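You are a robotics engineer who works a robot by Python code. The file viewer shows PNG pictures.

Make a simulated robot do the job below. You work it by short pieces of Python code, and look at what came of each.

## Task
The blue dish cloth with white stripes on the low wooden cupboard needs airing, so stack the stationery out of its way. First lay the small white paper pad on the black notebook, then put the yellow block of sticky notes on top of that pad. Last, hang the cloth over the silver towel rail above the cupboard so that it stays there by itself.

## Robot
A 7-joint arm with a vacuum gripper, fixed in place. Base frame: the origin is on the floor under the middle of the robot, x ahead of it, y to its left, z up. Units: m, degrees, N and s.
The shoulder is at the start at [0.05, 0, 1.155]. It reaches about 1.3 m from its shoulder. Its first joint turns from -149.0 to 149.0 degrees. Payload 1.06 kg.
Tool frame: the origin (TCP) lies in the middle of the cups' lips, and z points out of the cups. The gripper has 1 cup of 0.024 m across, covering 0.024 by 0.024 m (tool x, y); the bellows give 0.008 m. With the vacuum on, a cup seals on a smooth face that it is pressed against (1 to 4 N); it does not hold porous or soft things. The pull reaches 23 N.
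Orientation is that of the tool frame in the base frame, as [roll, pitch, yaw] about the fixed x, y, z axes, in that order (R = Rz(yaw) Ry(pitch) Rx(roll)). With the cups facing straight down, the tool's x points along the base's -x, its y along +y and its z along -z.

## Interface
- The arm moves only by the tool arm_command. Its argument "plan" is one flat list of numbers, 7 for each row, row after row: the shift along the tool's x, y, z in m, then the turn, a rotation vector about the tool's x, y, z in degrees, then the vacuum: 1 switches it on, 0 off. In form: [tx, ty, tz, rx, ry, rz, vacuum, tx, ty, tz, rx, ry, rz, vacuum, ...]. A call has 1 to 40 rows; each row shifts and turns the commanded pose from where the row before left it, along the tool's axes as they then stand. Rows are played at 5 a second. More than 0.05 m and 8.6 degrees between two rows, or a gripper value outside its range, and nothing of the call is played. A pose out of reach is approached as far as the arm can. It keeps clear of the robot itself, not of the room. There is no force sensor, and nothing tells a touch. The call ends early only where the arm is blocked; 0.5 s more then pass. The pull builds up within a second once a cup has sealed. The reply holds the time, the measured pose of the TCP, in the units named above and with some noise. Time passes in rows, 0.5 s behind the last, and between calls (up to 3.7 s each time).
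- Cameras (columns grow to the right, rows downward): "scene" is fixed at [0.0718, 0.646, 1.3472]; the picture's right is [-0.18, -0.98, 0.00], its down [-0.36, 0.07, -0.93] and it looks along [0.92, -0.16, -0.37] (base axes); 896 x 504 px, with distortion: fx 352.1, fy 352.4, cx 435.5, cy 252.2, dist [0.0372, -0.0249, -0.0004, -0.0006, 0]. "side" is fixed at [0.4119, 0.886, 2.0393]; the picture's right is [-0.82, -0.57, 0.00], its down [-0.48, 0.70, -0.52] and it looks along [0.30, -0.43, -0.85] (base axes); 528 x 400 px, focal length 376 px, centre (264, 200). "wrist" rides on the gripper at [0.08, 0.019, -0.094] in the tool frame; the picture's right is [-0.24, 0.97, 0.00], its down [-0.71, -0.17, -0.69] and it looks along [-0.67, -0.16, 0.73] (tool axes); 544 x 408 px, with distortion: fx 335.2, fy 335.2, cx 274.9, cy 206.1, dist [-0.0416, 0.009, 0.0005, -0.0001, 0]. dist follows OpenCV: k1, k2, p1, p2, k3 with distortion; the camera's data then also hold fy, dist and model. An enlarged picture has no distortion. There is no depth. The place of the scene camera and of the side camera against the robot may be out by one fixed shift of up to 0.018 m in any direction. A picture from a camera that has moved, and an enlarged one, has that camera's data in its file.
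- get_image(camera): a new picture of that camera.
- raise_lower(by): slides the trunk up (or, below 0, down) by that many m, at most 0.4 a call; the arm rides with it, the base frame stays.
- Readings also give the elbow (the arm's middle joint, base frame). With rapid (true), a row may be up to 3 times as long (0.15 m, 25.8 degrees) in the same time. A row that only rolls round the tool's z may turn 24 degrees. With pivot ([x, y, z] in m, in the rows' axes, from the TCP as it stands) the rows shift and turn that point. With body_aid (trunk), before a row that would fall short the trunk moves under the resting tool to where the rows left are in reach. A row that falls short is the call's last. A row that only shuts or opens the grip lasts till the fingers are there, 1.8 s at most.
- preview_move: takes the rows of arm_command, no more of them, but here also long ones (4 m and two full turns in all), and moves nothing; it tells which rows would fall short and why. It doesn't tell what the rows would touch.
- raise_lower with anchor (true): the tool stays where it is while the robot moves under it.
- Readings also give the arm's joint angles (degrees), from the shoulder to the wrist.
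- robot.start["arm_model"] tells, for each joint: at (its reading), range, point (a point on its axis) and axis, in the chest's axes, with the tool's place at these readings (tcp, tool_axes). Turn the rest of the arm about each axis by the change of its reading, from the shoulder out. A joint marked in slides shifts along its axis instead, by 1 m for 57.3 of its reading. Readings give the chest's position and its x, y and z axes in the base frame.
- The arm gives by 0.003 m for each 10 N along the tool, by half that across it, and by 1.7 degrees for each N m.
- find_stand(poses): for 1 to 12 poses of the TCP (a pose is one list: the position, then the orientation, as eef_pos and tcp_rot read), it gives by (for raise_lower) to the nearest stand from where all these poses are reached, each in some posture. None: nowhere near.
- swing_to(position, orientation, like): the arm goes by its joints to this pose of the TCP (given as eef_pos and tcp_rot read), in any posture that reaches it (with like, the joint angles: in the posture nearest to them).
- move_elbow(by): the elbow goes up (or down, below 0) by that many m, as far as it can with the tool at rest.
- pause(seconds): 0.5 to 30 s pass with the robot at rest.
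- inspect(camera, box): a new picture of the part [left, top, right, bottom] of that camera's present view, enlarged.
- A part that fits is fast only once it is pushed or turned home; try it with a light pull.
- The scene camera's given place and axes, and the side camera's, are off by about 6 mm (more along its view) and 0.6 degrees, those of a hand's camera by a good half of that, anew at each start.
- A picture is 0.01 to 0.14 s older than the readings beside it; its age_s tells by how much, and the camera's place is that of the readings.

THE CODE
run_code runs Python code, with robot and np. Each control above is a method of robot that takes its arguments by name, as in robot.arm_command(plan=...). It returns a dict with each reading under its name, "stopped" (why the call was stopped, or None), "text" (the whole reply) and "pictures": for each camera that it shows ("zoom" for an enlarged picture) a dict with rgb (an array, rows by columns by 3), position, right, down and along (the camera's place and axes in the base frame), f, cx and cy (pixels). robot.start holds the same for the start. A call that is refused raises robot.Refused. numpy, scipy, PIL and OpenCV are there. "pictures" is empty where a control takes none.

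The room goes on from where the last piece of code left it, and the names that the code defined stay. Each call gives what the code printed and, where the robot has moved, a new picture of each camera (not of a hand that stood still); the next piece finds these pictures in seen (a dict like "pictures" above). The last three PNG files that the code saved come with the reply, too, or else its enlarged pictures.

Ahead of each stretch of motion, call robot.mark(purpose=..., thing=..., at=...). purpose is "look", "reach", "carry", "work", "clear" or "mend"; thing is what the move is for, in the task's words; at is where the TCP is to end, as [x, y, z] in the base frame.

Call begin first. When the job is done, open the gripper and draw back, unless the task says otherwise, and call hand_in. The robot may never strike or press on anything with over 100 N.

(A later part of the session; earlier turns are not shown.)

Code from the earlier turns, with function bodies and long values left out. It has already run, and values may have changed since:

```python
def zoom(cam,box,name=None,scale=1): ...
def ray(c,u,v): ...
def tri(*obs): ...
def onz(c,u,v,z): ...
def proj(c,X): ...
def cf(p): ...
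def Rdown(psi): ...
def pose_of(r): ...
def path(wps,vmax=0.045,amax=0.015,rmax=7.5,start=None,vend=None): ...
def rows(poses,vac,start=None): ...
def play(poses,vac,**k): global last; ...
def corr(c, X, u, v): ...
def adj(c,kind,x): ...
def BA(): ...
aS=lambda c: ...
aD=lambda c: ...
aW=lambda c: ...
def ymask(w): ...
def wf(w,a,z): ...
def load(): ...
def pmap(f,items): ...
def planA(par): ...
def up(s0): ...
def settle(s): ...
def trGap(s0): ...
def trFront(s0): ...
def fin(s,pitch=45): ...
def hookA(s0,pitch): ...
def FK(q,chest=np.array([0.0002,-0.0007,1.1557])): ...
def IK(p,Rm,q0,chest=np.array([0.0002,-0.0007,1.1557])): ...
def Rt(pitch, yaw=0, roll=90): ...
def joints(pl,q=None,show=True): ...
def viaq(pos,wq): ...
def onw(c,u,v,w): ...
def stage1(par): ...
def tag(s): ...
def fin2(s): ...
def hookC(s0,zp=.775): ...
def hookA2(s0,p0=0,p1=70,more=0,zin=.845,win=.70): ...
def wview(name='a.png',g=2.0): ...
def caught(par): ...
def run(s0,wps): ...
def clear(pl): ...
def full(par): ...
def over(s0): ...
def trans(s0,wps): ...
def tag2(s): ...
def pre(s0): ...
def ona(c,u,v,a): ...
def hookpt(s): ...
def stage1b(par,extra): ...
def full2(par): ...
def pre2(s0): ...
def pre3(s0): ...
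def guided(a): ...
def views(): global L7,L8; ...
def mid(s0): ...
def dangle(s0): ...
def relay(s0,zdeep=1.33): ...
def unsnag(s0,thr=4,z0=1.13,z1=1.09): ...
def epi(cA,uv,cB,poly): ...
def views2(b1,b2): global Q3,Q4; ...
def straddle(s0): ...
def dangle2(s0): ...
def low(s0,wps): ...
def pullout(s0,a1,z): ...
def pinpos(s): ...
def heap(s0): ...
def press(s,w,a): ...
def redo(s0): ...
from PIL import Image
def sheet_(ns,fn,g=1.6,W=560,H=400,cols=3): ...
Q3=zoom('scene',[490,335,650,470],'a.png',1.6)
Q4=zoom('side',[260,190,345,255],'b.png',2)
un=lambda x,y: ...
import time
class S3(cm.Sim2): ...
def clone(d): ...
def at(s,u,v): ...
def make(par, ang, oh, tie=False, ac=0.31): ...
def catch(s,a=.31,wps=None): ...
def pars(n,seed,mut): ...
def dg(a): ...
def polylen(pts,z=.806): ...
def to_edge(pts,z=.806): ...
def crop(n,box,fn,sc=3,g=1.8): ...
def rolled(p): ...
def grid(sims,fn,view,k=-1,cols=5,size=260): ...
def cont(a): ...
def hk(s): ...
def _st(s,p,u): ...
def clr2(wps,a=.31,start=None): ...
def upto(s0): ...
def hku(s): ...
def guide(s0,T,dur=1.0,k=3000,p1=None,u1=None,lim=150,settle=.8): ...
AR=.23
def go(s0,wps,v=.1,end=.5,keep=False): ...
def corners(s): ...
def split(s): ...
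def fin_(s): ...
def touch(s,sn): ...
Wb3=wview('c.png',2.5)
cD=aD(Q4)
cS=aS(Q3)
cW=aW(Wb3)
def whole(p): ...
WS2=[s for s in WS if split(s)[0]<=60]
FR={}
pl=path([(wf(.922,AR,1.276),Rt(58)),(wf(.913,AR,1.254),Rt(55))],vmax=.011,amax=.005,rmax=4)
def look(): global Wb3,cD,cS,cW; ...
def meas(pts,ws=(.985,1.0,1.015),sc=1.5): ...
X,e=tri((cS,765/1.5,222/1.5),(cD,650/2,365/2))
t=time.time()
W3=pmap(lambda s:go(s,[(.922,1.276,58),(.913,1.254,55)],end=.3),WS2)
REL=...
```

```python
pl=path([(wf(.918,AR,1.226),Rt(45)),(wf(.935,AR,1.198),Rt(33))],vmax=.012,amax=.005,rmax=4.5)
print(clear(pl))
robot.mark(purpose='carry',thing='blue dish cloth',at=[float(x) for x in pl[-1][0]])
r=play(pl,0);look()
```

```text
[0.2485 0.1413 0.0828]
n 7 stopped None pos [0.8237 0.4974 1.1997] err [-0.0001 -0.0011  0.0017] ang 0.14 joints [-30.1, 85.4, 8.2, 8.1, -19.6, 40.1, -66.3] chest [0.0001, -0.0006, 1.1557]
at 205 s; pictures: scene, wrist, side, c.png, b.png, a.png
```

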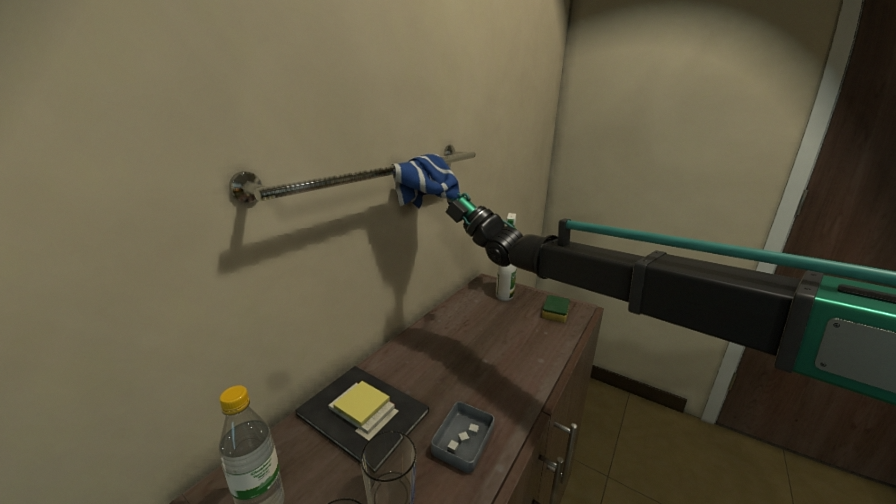

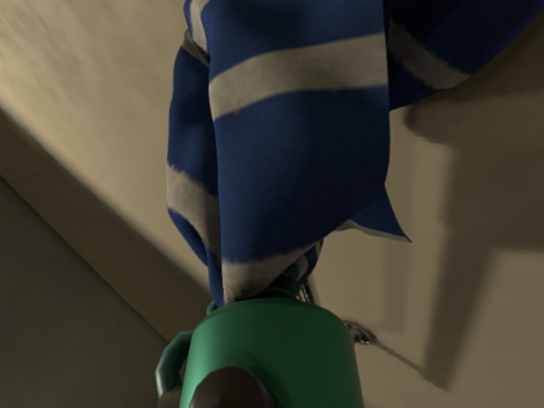

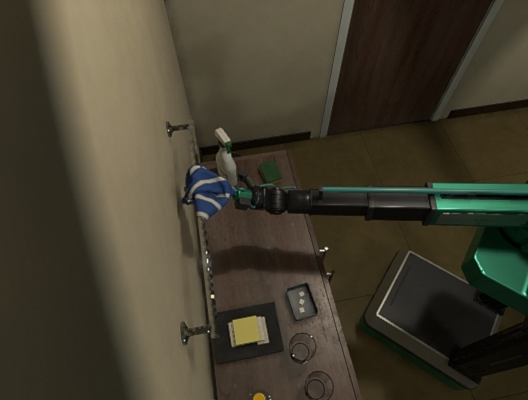

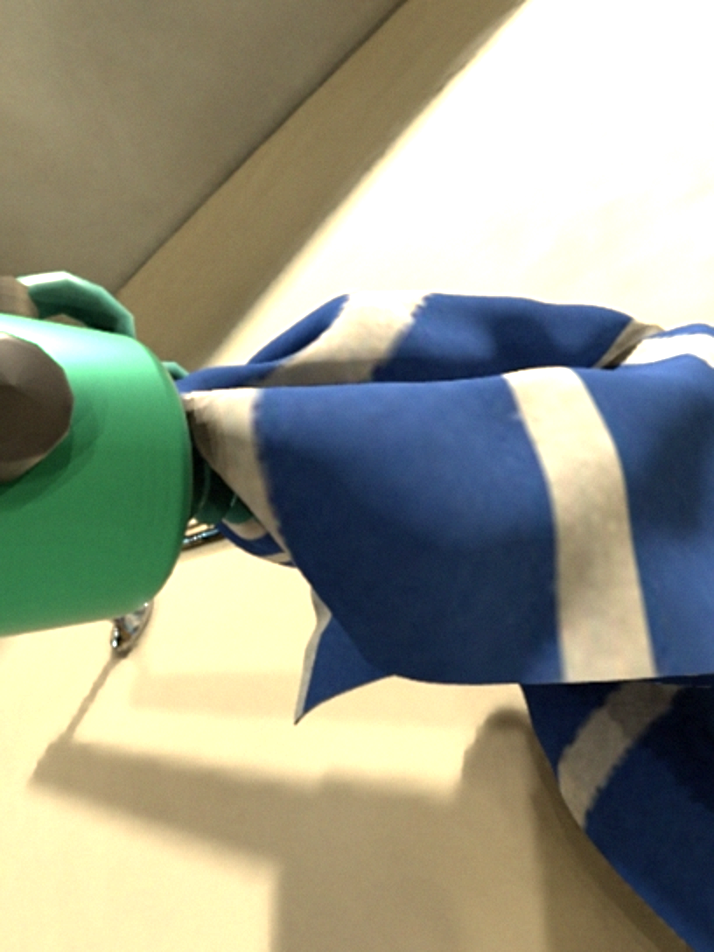

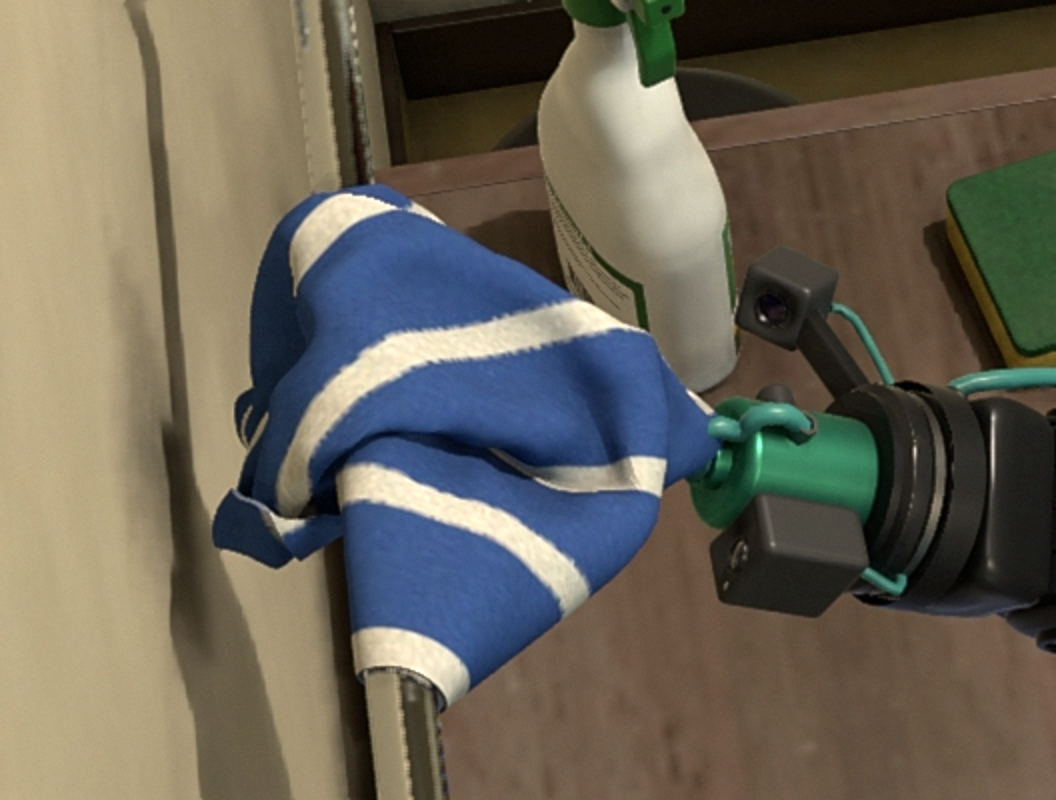

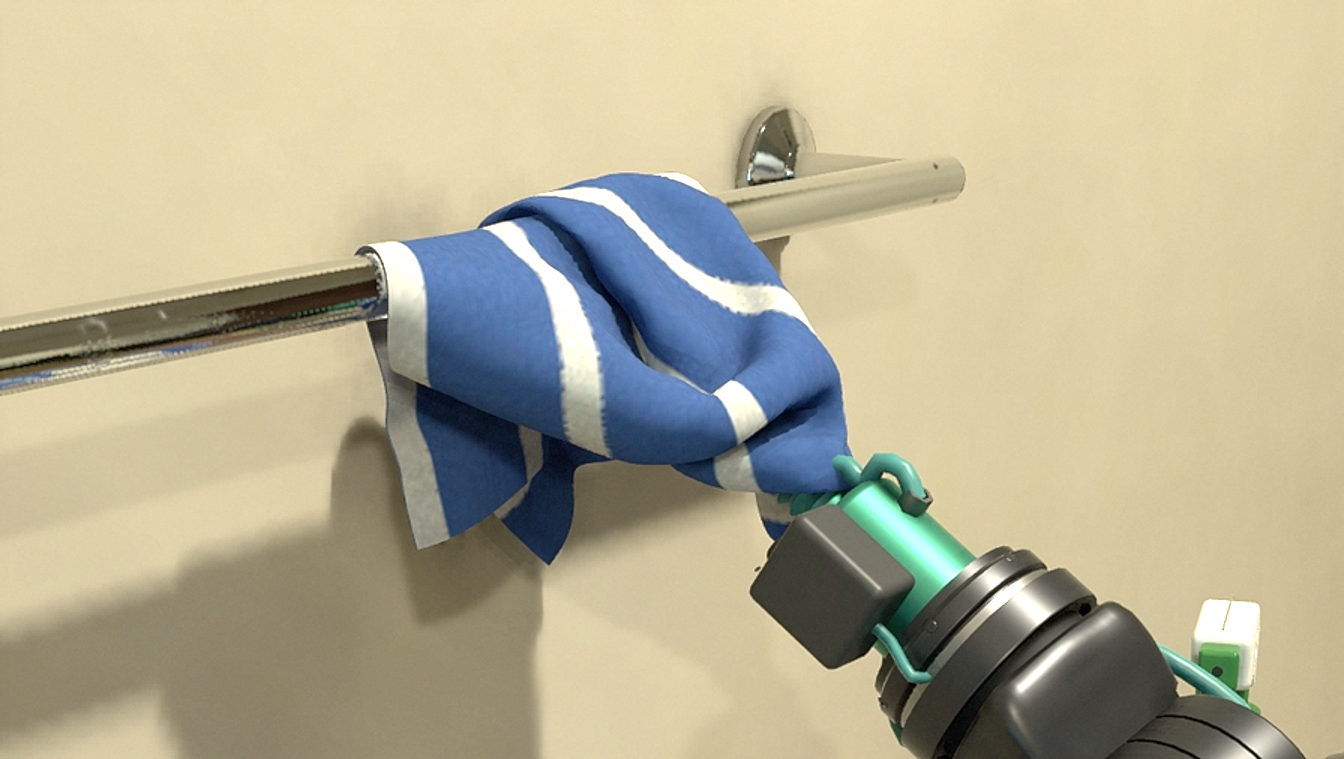

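```python
meas([('RL',(418,548)),('RR',(550,564))])
pl=path([(wf(.957,AR,1.187),Rt(22)),(wf(.98,AR,1.174),Rt(11)),(wf(.99,AR,1.165),Rt(7))],vmax=.012,amax=.005,rmax=4)
js=joints(pl,show=False);print(np.round(js),clear(pl))
robot.mark(purpose='clear',thing='blue dish cloth',at=[float(x) for x in pl[-1][0]])
r=play(pl,0);look()
```

```text
RL [[0.985, 0.149, 1.165], [1.0, 0.166, 1.159], [1.015, 0.183, 1.153]]
RR [[0.985, 0.212, 1.147], [1.0, 0.231, 1.14], [1.015, 0.251, 1.134]]
[[-30.  86.   9.   8. -20.  39. -66.]
 [-30.  86.   9.   8. -23.  36. -64.]
 [-30.  86.   9.   8. -26.  32. -61.]
 [-30.  87.   9.   8. -30.  28. -58.]
 [-30.  88.   9.   8. -35.  25. -53.]
 [-31.  88.   9.   8. -41.  22. -47.]
 [-31.  89.   9.   8. -49.  19. -40.]
 [-31.  89.   9.   8. -56.  17. -33.]
 [-31.  89.  10.   8. -60.  16. -29.]] [0.2547 0.0956 0.0701]
n 9 stopped None pos [0.8628 0.535  1.1657] err [ 0.0001 -0.0024  0.0007] ang 0.25 joints [-30.6, 89.0, 8.8, 8.7, -60.4, 16.6, -28.9] chest [0.0002, -0.0006, 1.1557]
at 208 s; pictures: scene, wrist, side, c.png, b.png, a.png
```

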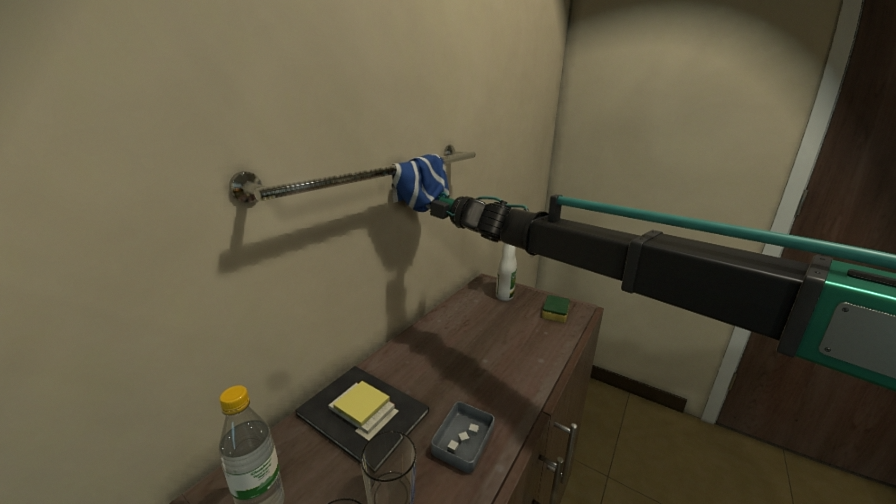

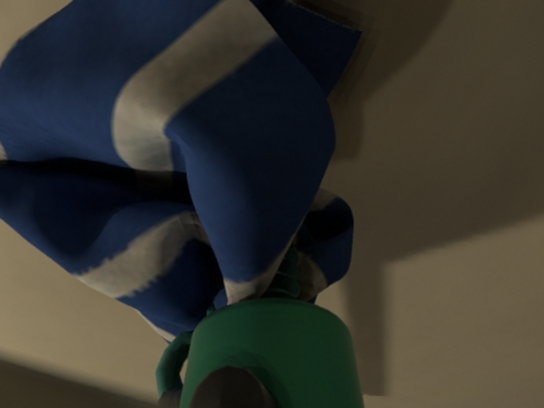

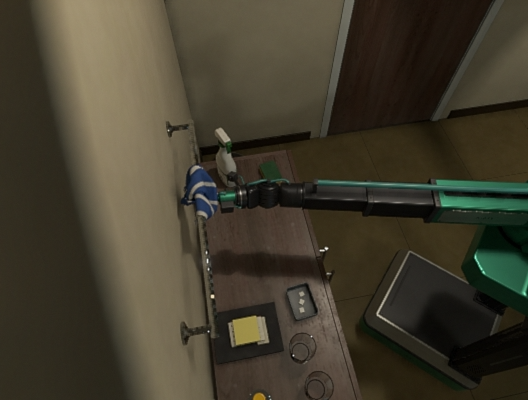

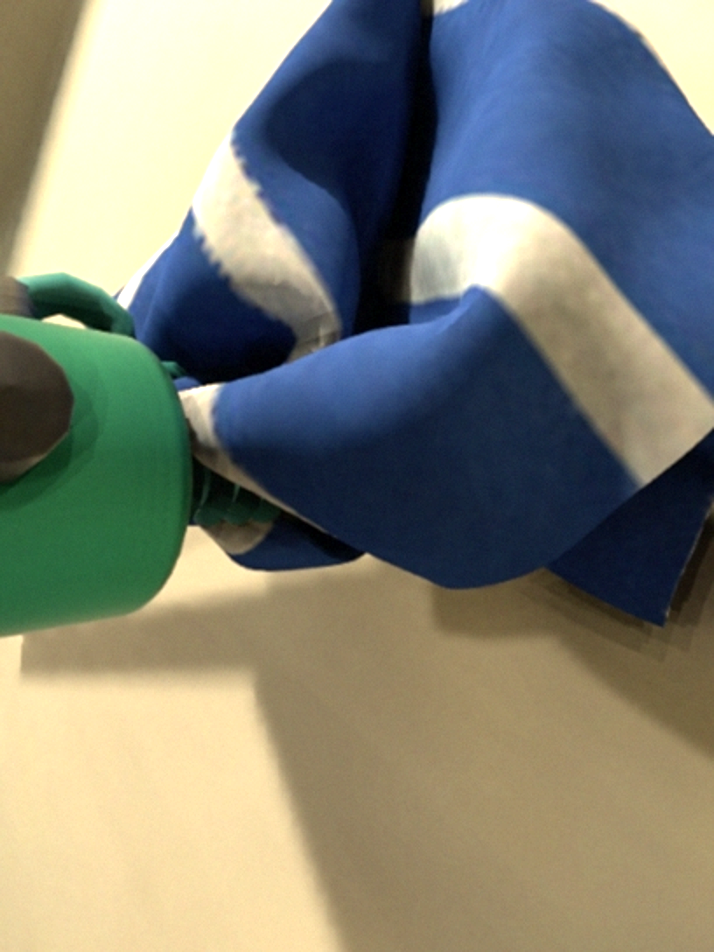

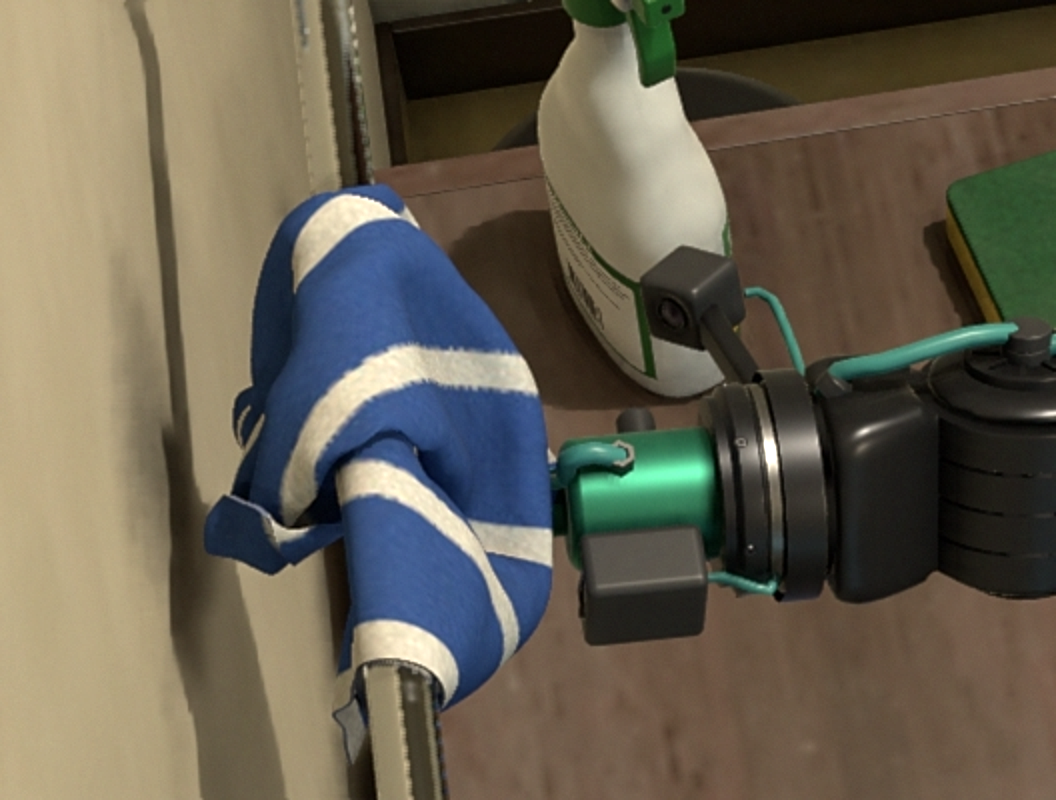

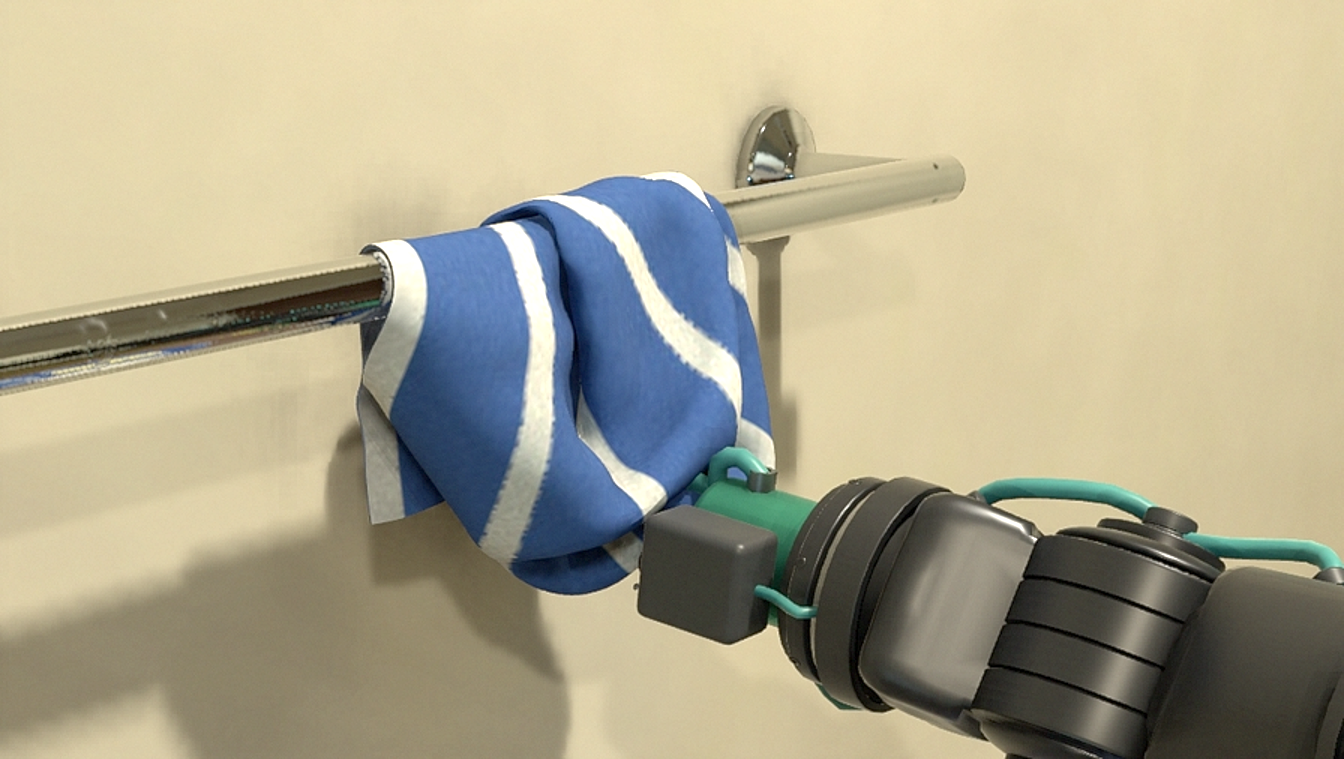

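```python
PQ3,PQ4=Q3,Q4
pl=path([(wf(.994,AR,1.14),Rt(6))],vmax=.008,amax=.004,rmax=4)
robot.mark(purpose='clear',thing='blue dish cloth',at=[float(x) for x in pl[-1][0]])
r=play(pl,0);look()
```

```text
n 5 stopped None pos [0.8652 0.5397 1.1415] err [-0.0003 -0.0005  0.0015] ang 0.61 joints [-30.7, 87.4, 9.0, 8.9, -57.7, 17.0, -31.8] chest [0.0002, -0.0006, 1.1557]
at 210 s; pictures: scene, wrist, side, c.png, b.png, a.png
```

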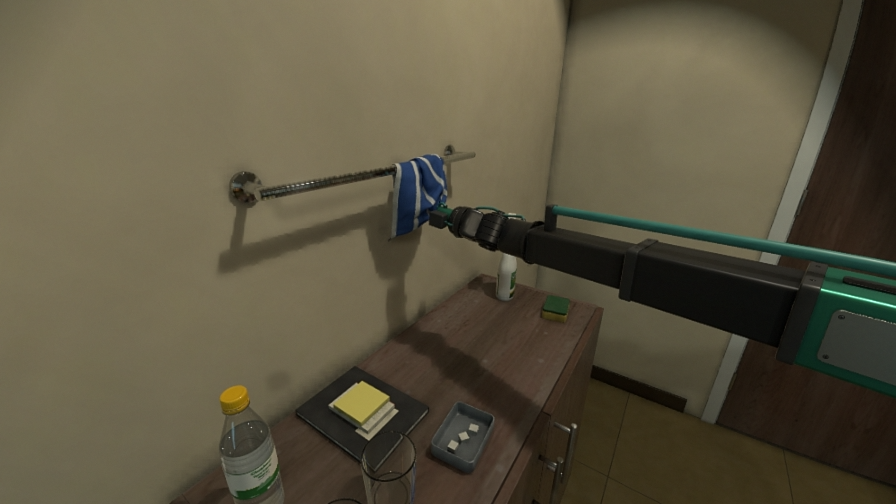

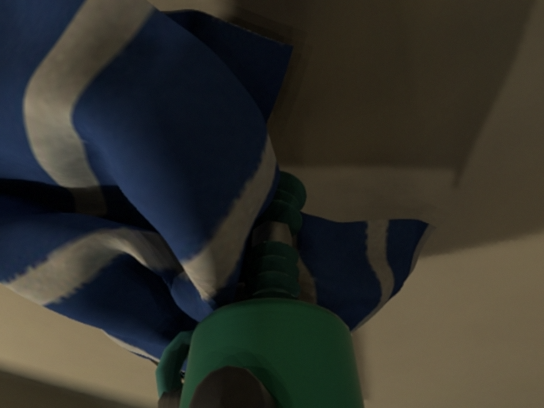

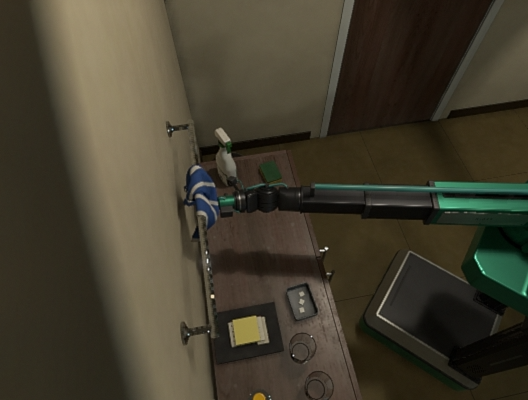

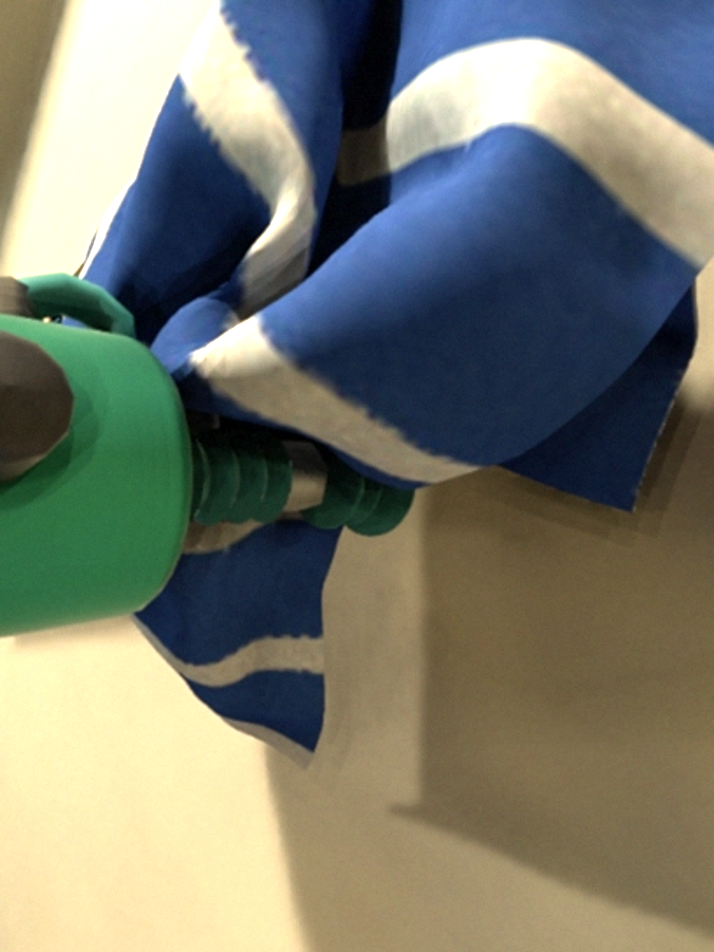

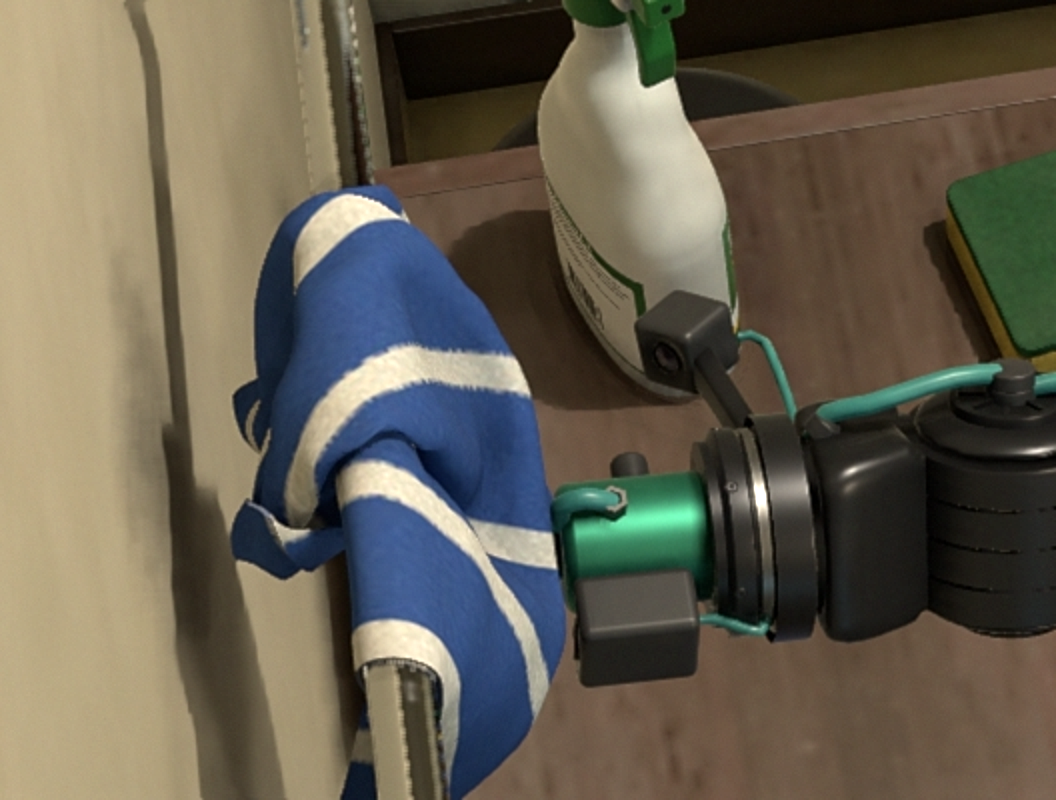

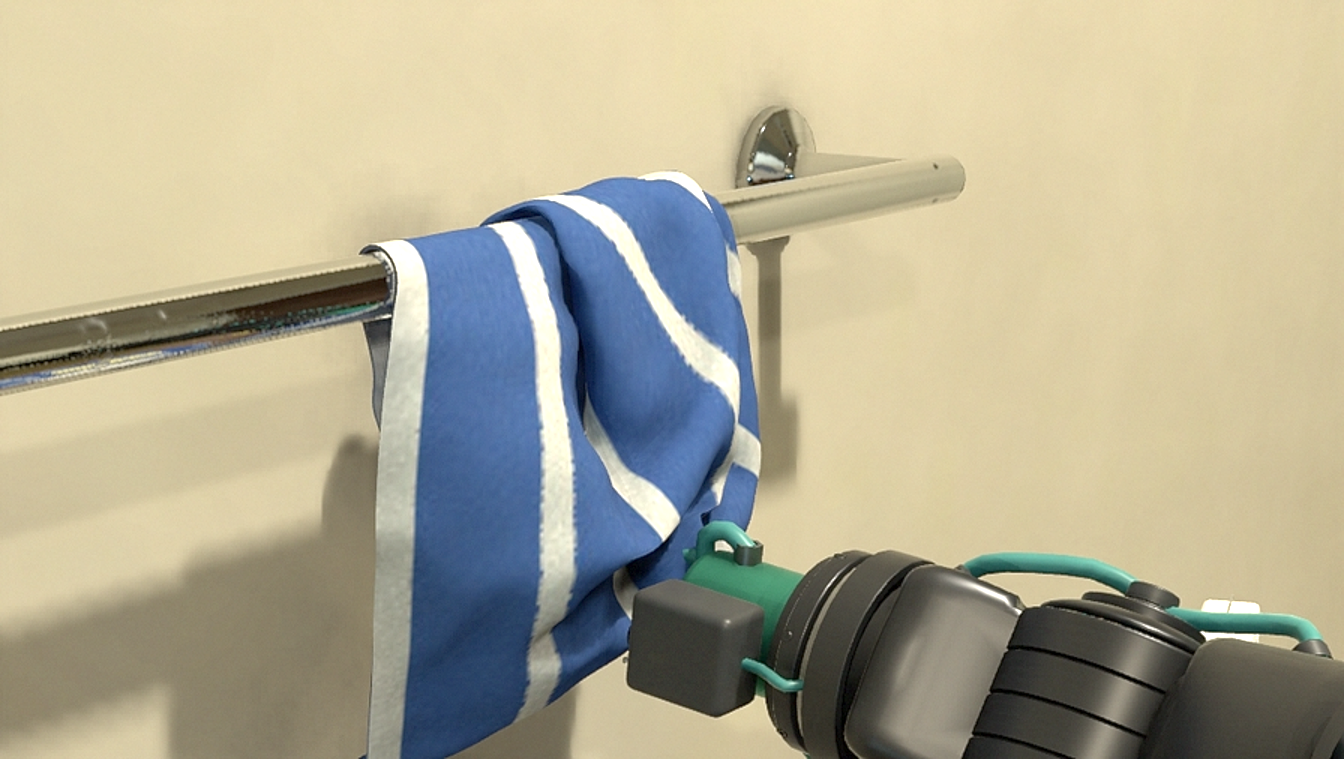

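```python
PQ3,PQ4,PW=Q3,Q4,Wb3
pl=path([(wf(.996,AR,1.11),Rt(6))],vmax=.008,amax=.004,rmax=4)
robot.mark(purpose='clear',thing='blue dish cloth',at=[float(x) for x in pl[-1][0]])
r=play(pl,0)
def look():
    global Wb3,cS,cD,cW
    Wb3=wview('c.png',2.5);views2([365,140,495,255],[170,150,260,240]);cS=aS(Q3);cD=aD(Q4);cW=aW(Wb3)
    Image.fromarray(Q3['rgb']).resize((1344,759),Image.BICUBIC).point(lambda v:min(255,int(255*(v/140)**.8))).save('a.png')
look()
```

```text
n 5 stopped None pos [0.8669 0.5422 1.1107] err [-0.      0.0006  0.0007] ang 0.61 joints [-30.8, 85.3, 9.1, 9.0, -51.9, 18.2, -37.9] chest [0.0002, -0.0005, 1.1557]
at 211 s; pictures: scene, wrist, side, c.png, b.png, a.png
```

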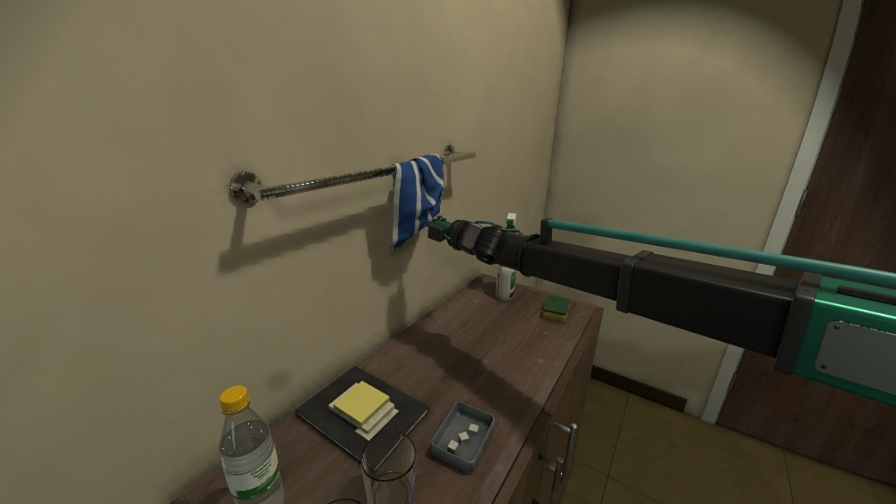

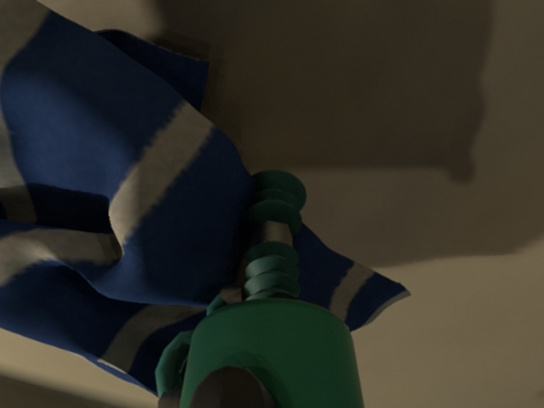

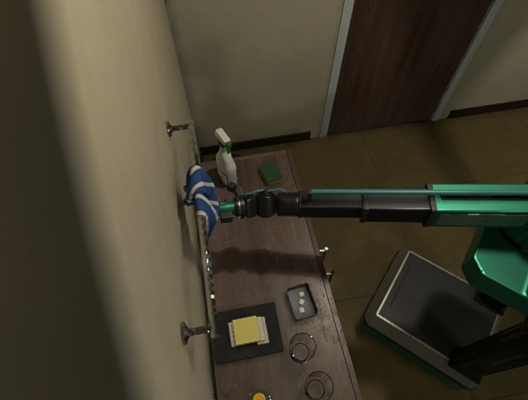

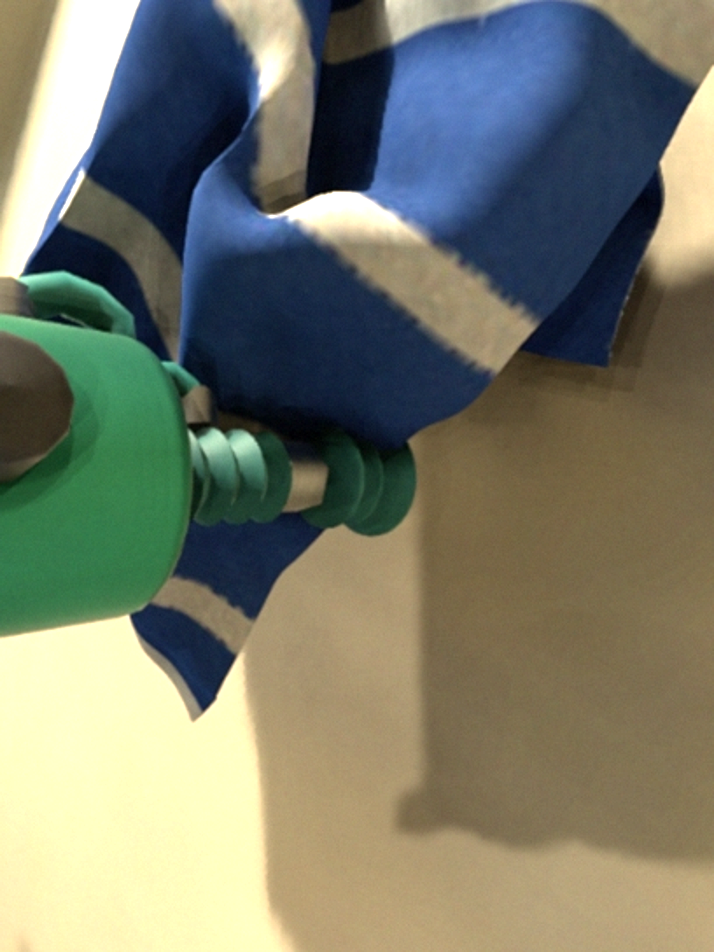

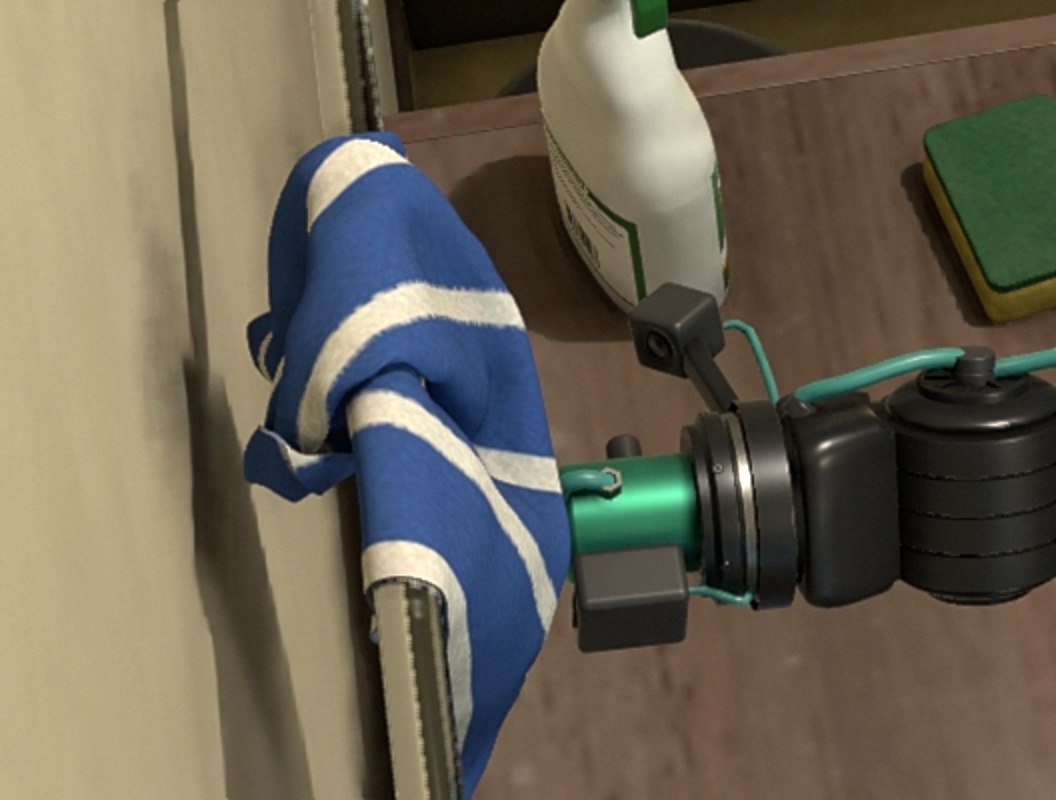

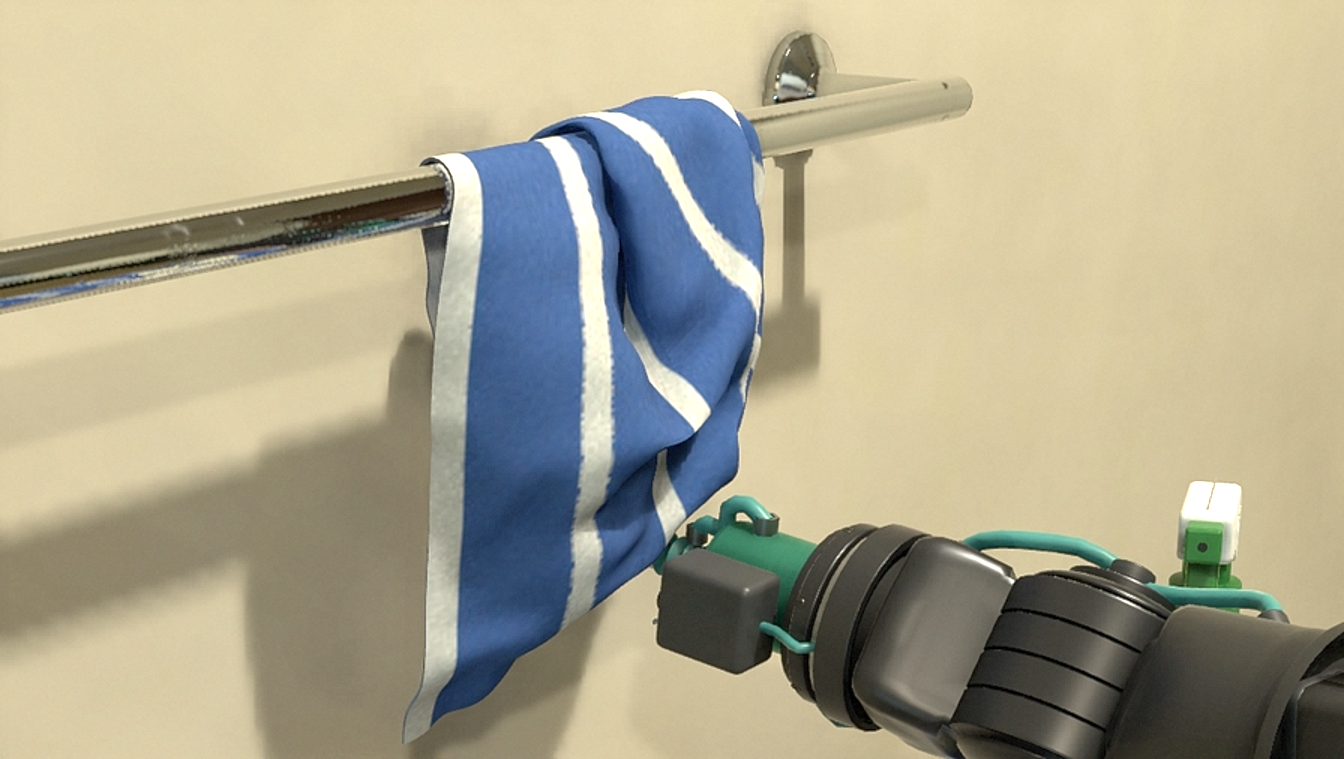

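```python
PQ3,PQ4,PW=Q3,Q4,Wb3
pl=path([(wf(.998,AR,1.07),Rt(6))],vmax=.009,amax=.004,rmax=4)
robot.mark(purpose='clear',thing='blue dish cloth',at=[float(x) for x in pl[-1][0]])
r=play(pl,0);look()
```

```text
n 6 stopped None pos [0.8682 0.5426 1.0712] err [-0.0001 -0.0005  0.0012] ang 0.22 joints [-30.8, 82.5, 9.3, 9.2, -46.7, 19.7, -43.5] chest [0.0002, -0.0005, 1.1557]
at 214 s; pictures: scene, wrist, side, c.png, b.png, a.png
```

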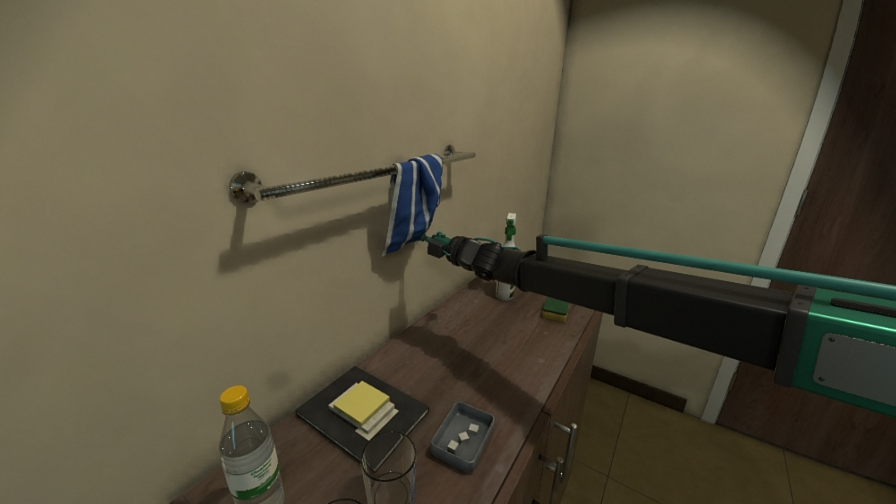

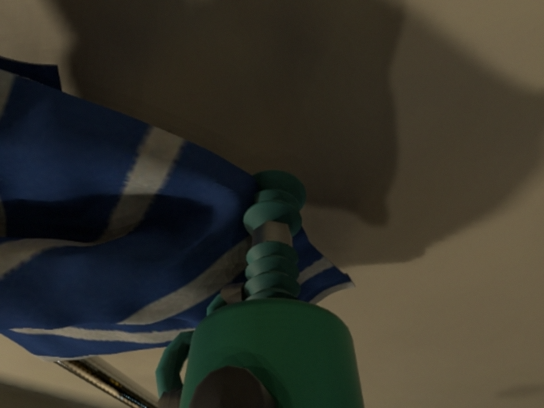

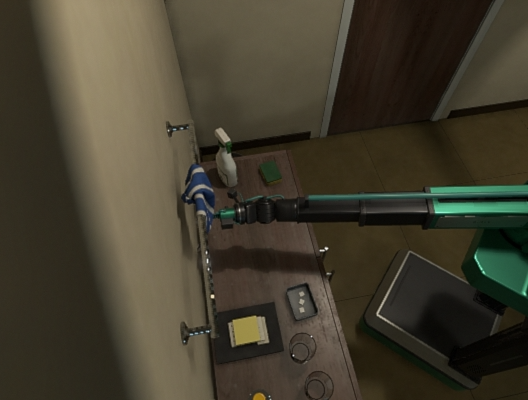

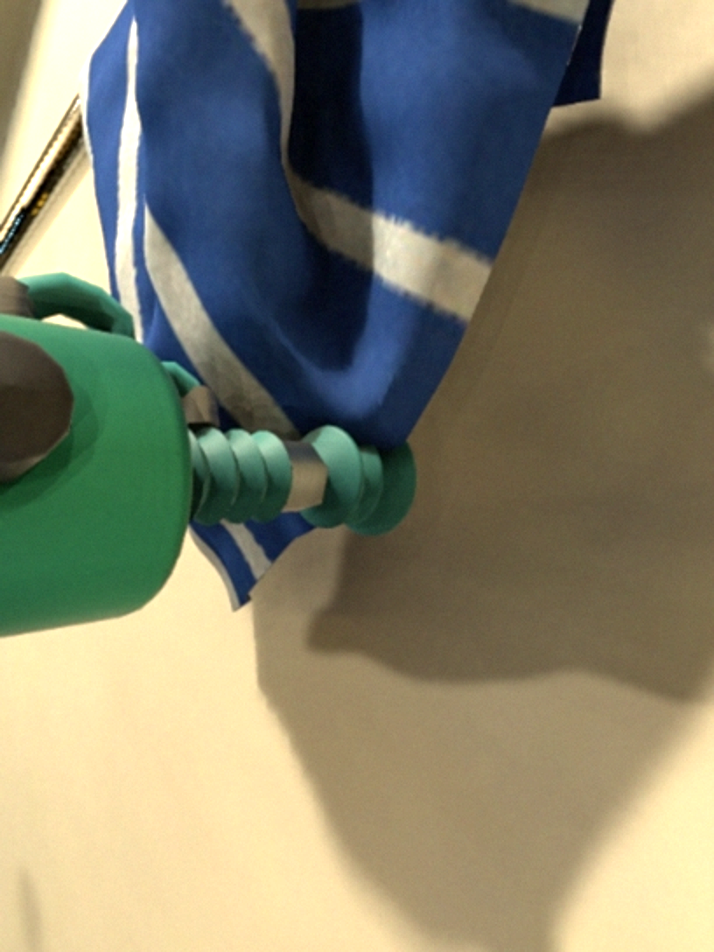

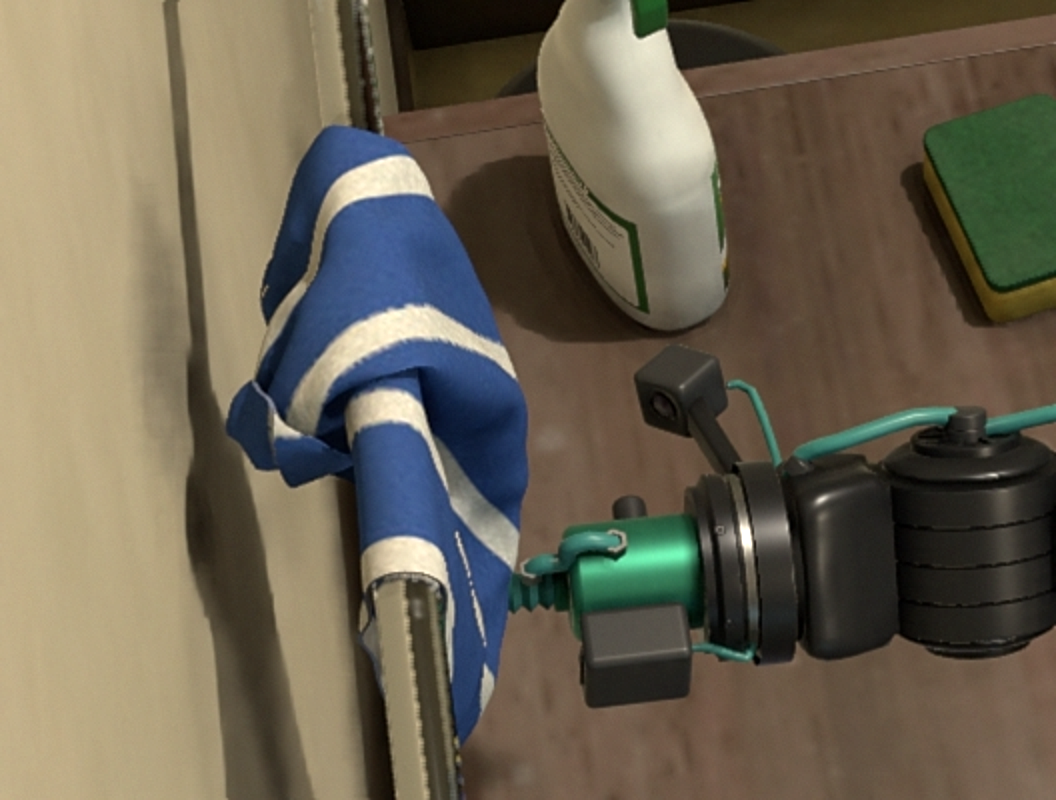

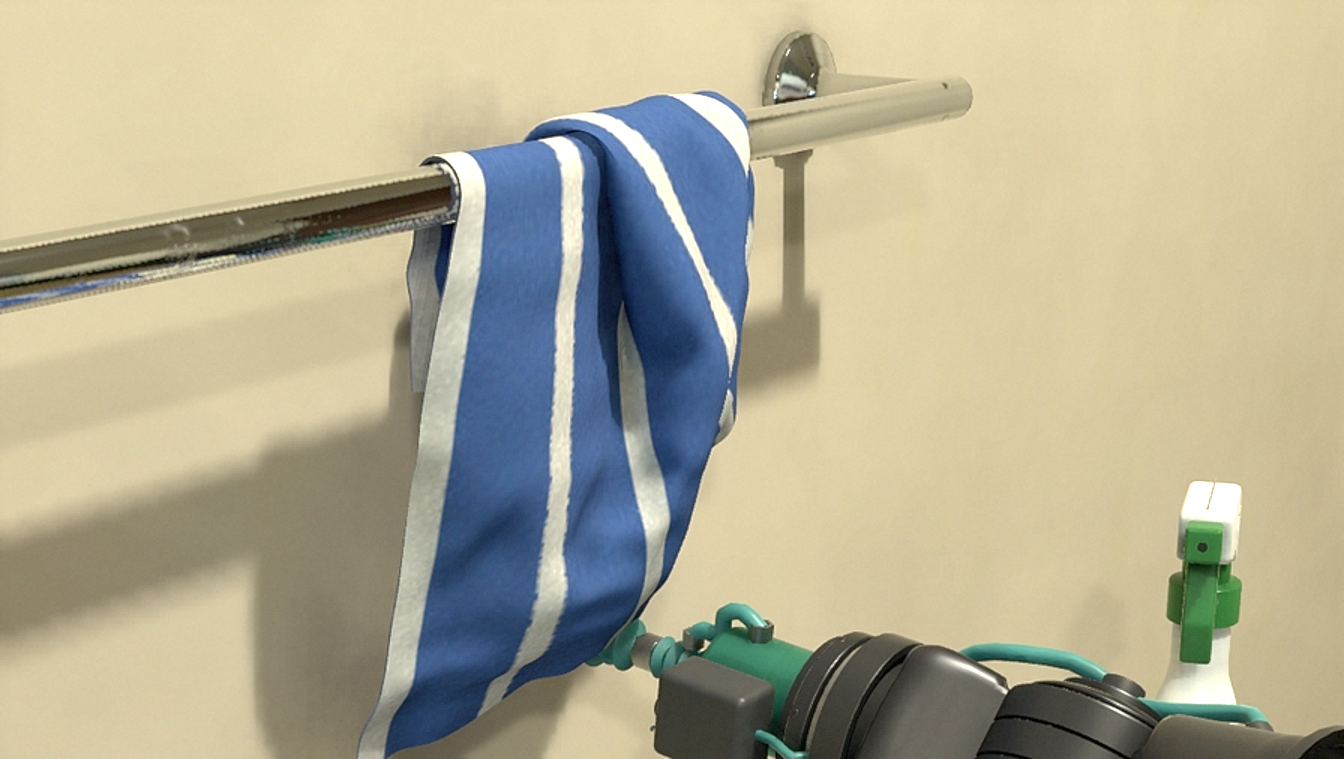

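```python
Z2_=zoom('wrist',[210,140,340,270],'b.png',2.6);Image.open('b.png').point(lambda v:min(255,int(255*(v/75)**.7))).save('b.png')
Z1_=zoom('scene',[398,222,442,252],'a.png',1.6);Image.open('a.png').point(lambda v:min(255,int(255*(v/120)**.7))).save('a.png')
Z3_=zoom('side',[175,160,235,280],'c.png',2.6);Image.open('c.png').point(lambda v:min(255,int(255*(v/150)**.8))).save('c.png')
```

```text
at 214 s; pictures: b.png, a.png, c.png
```

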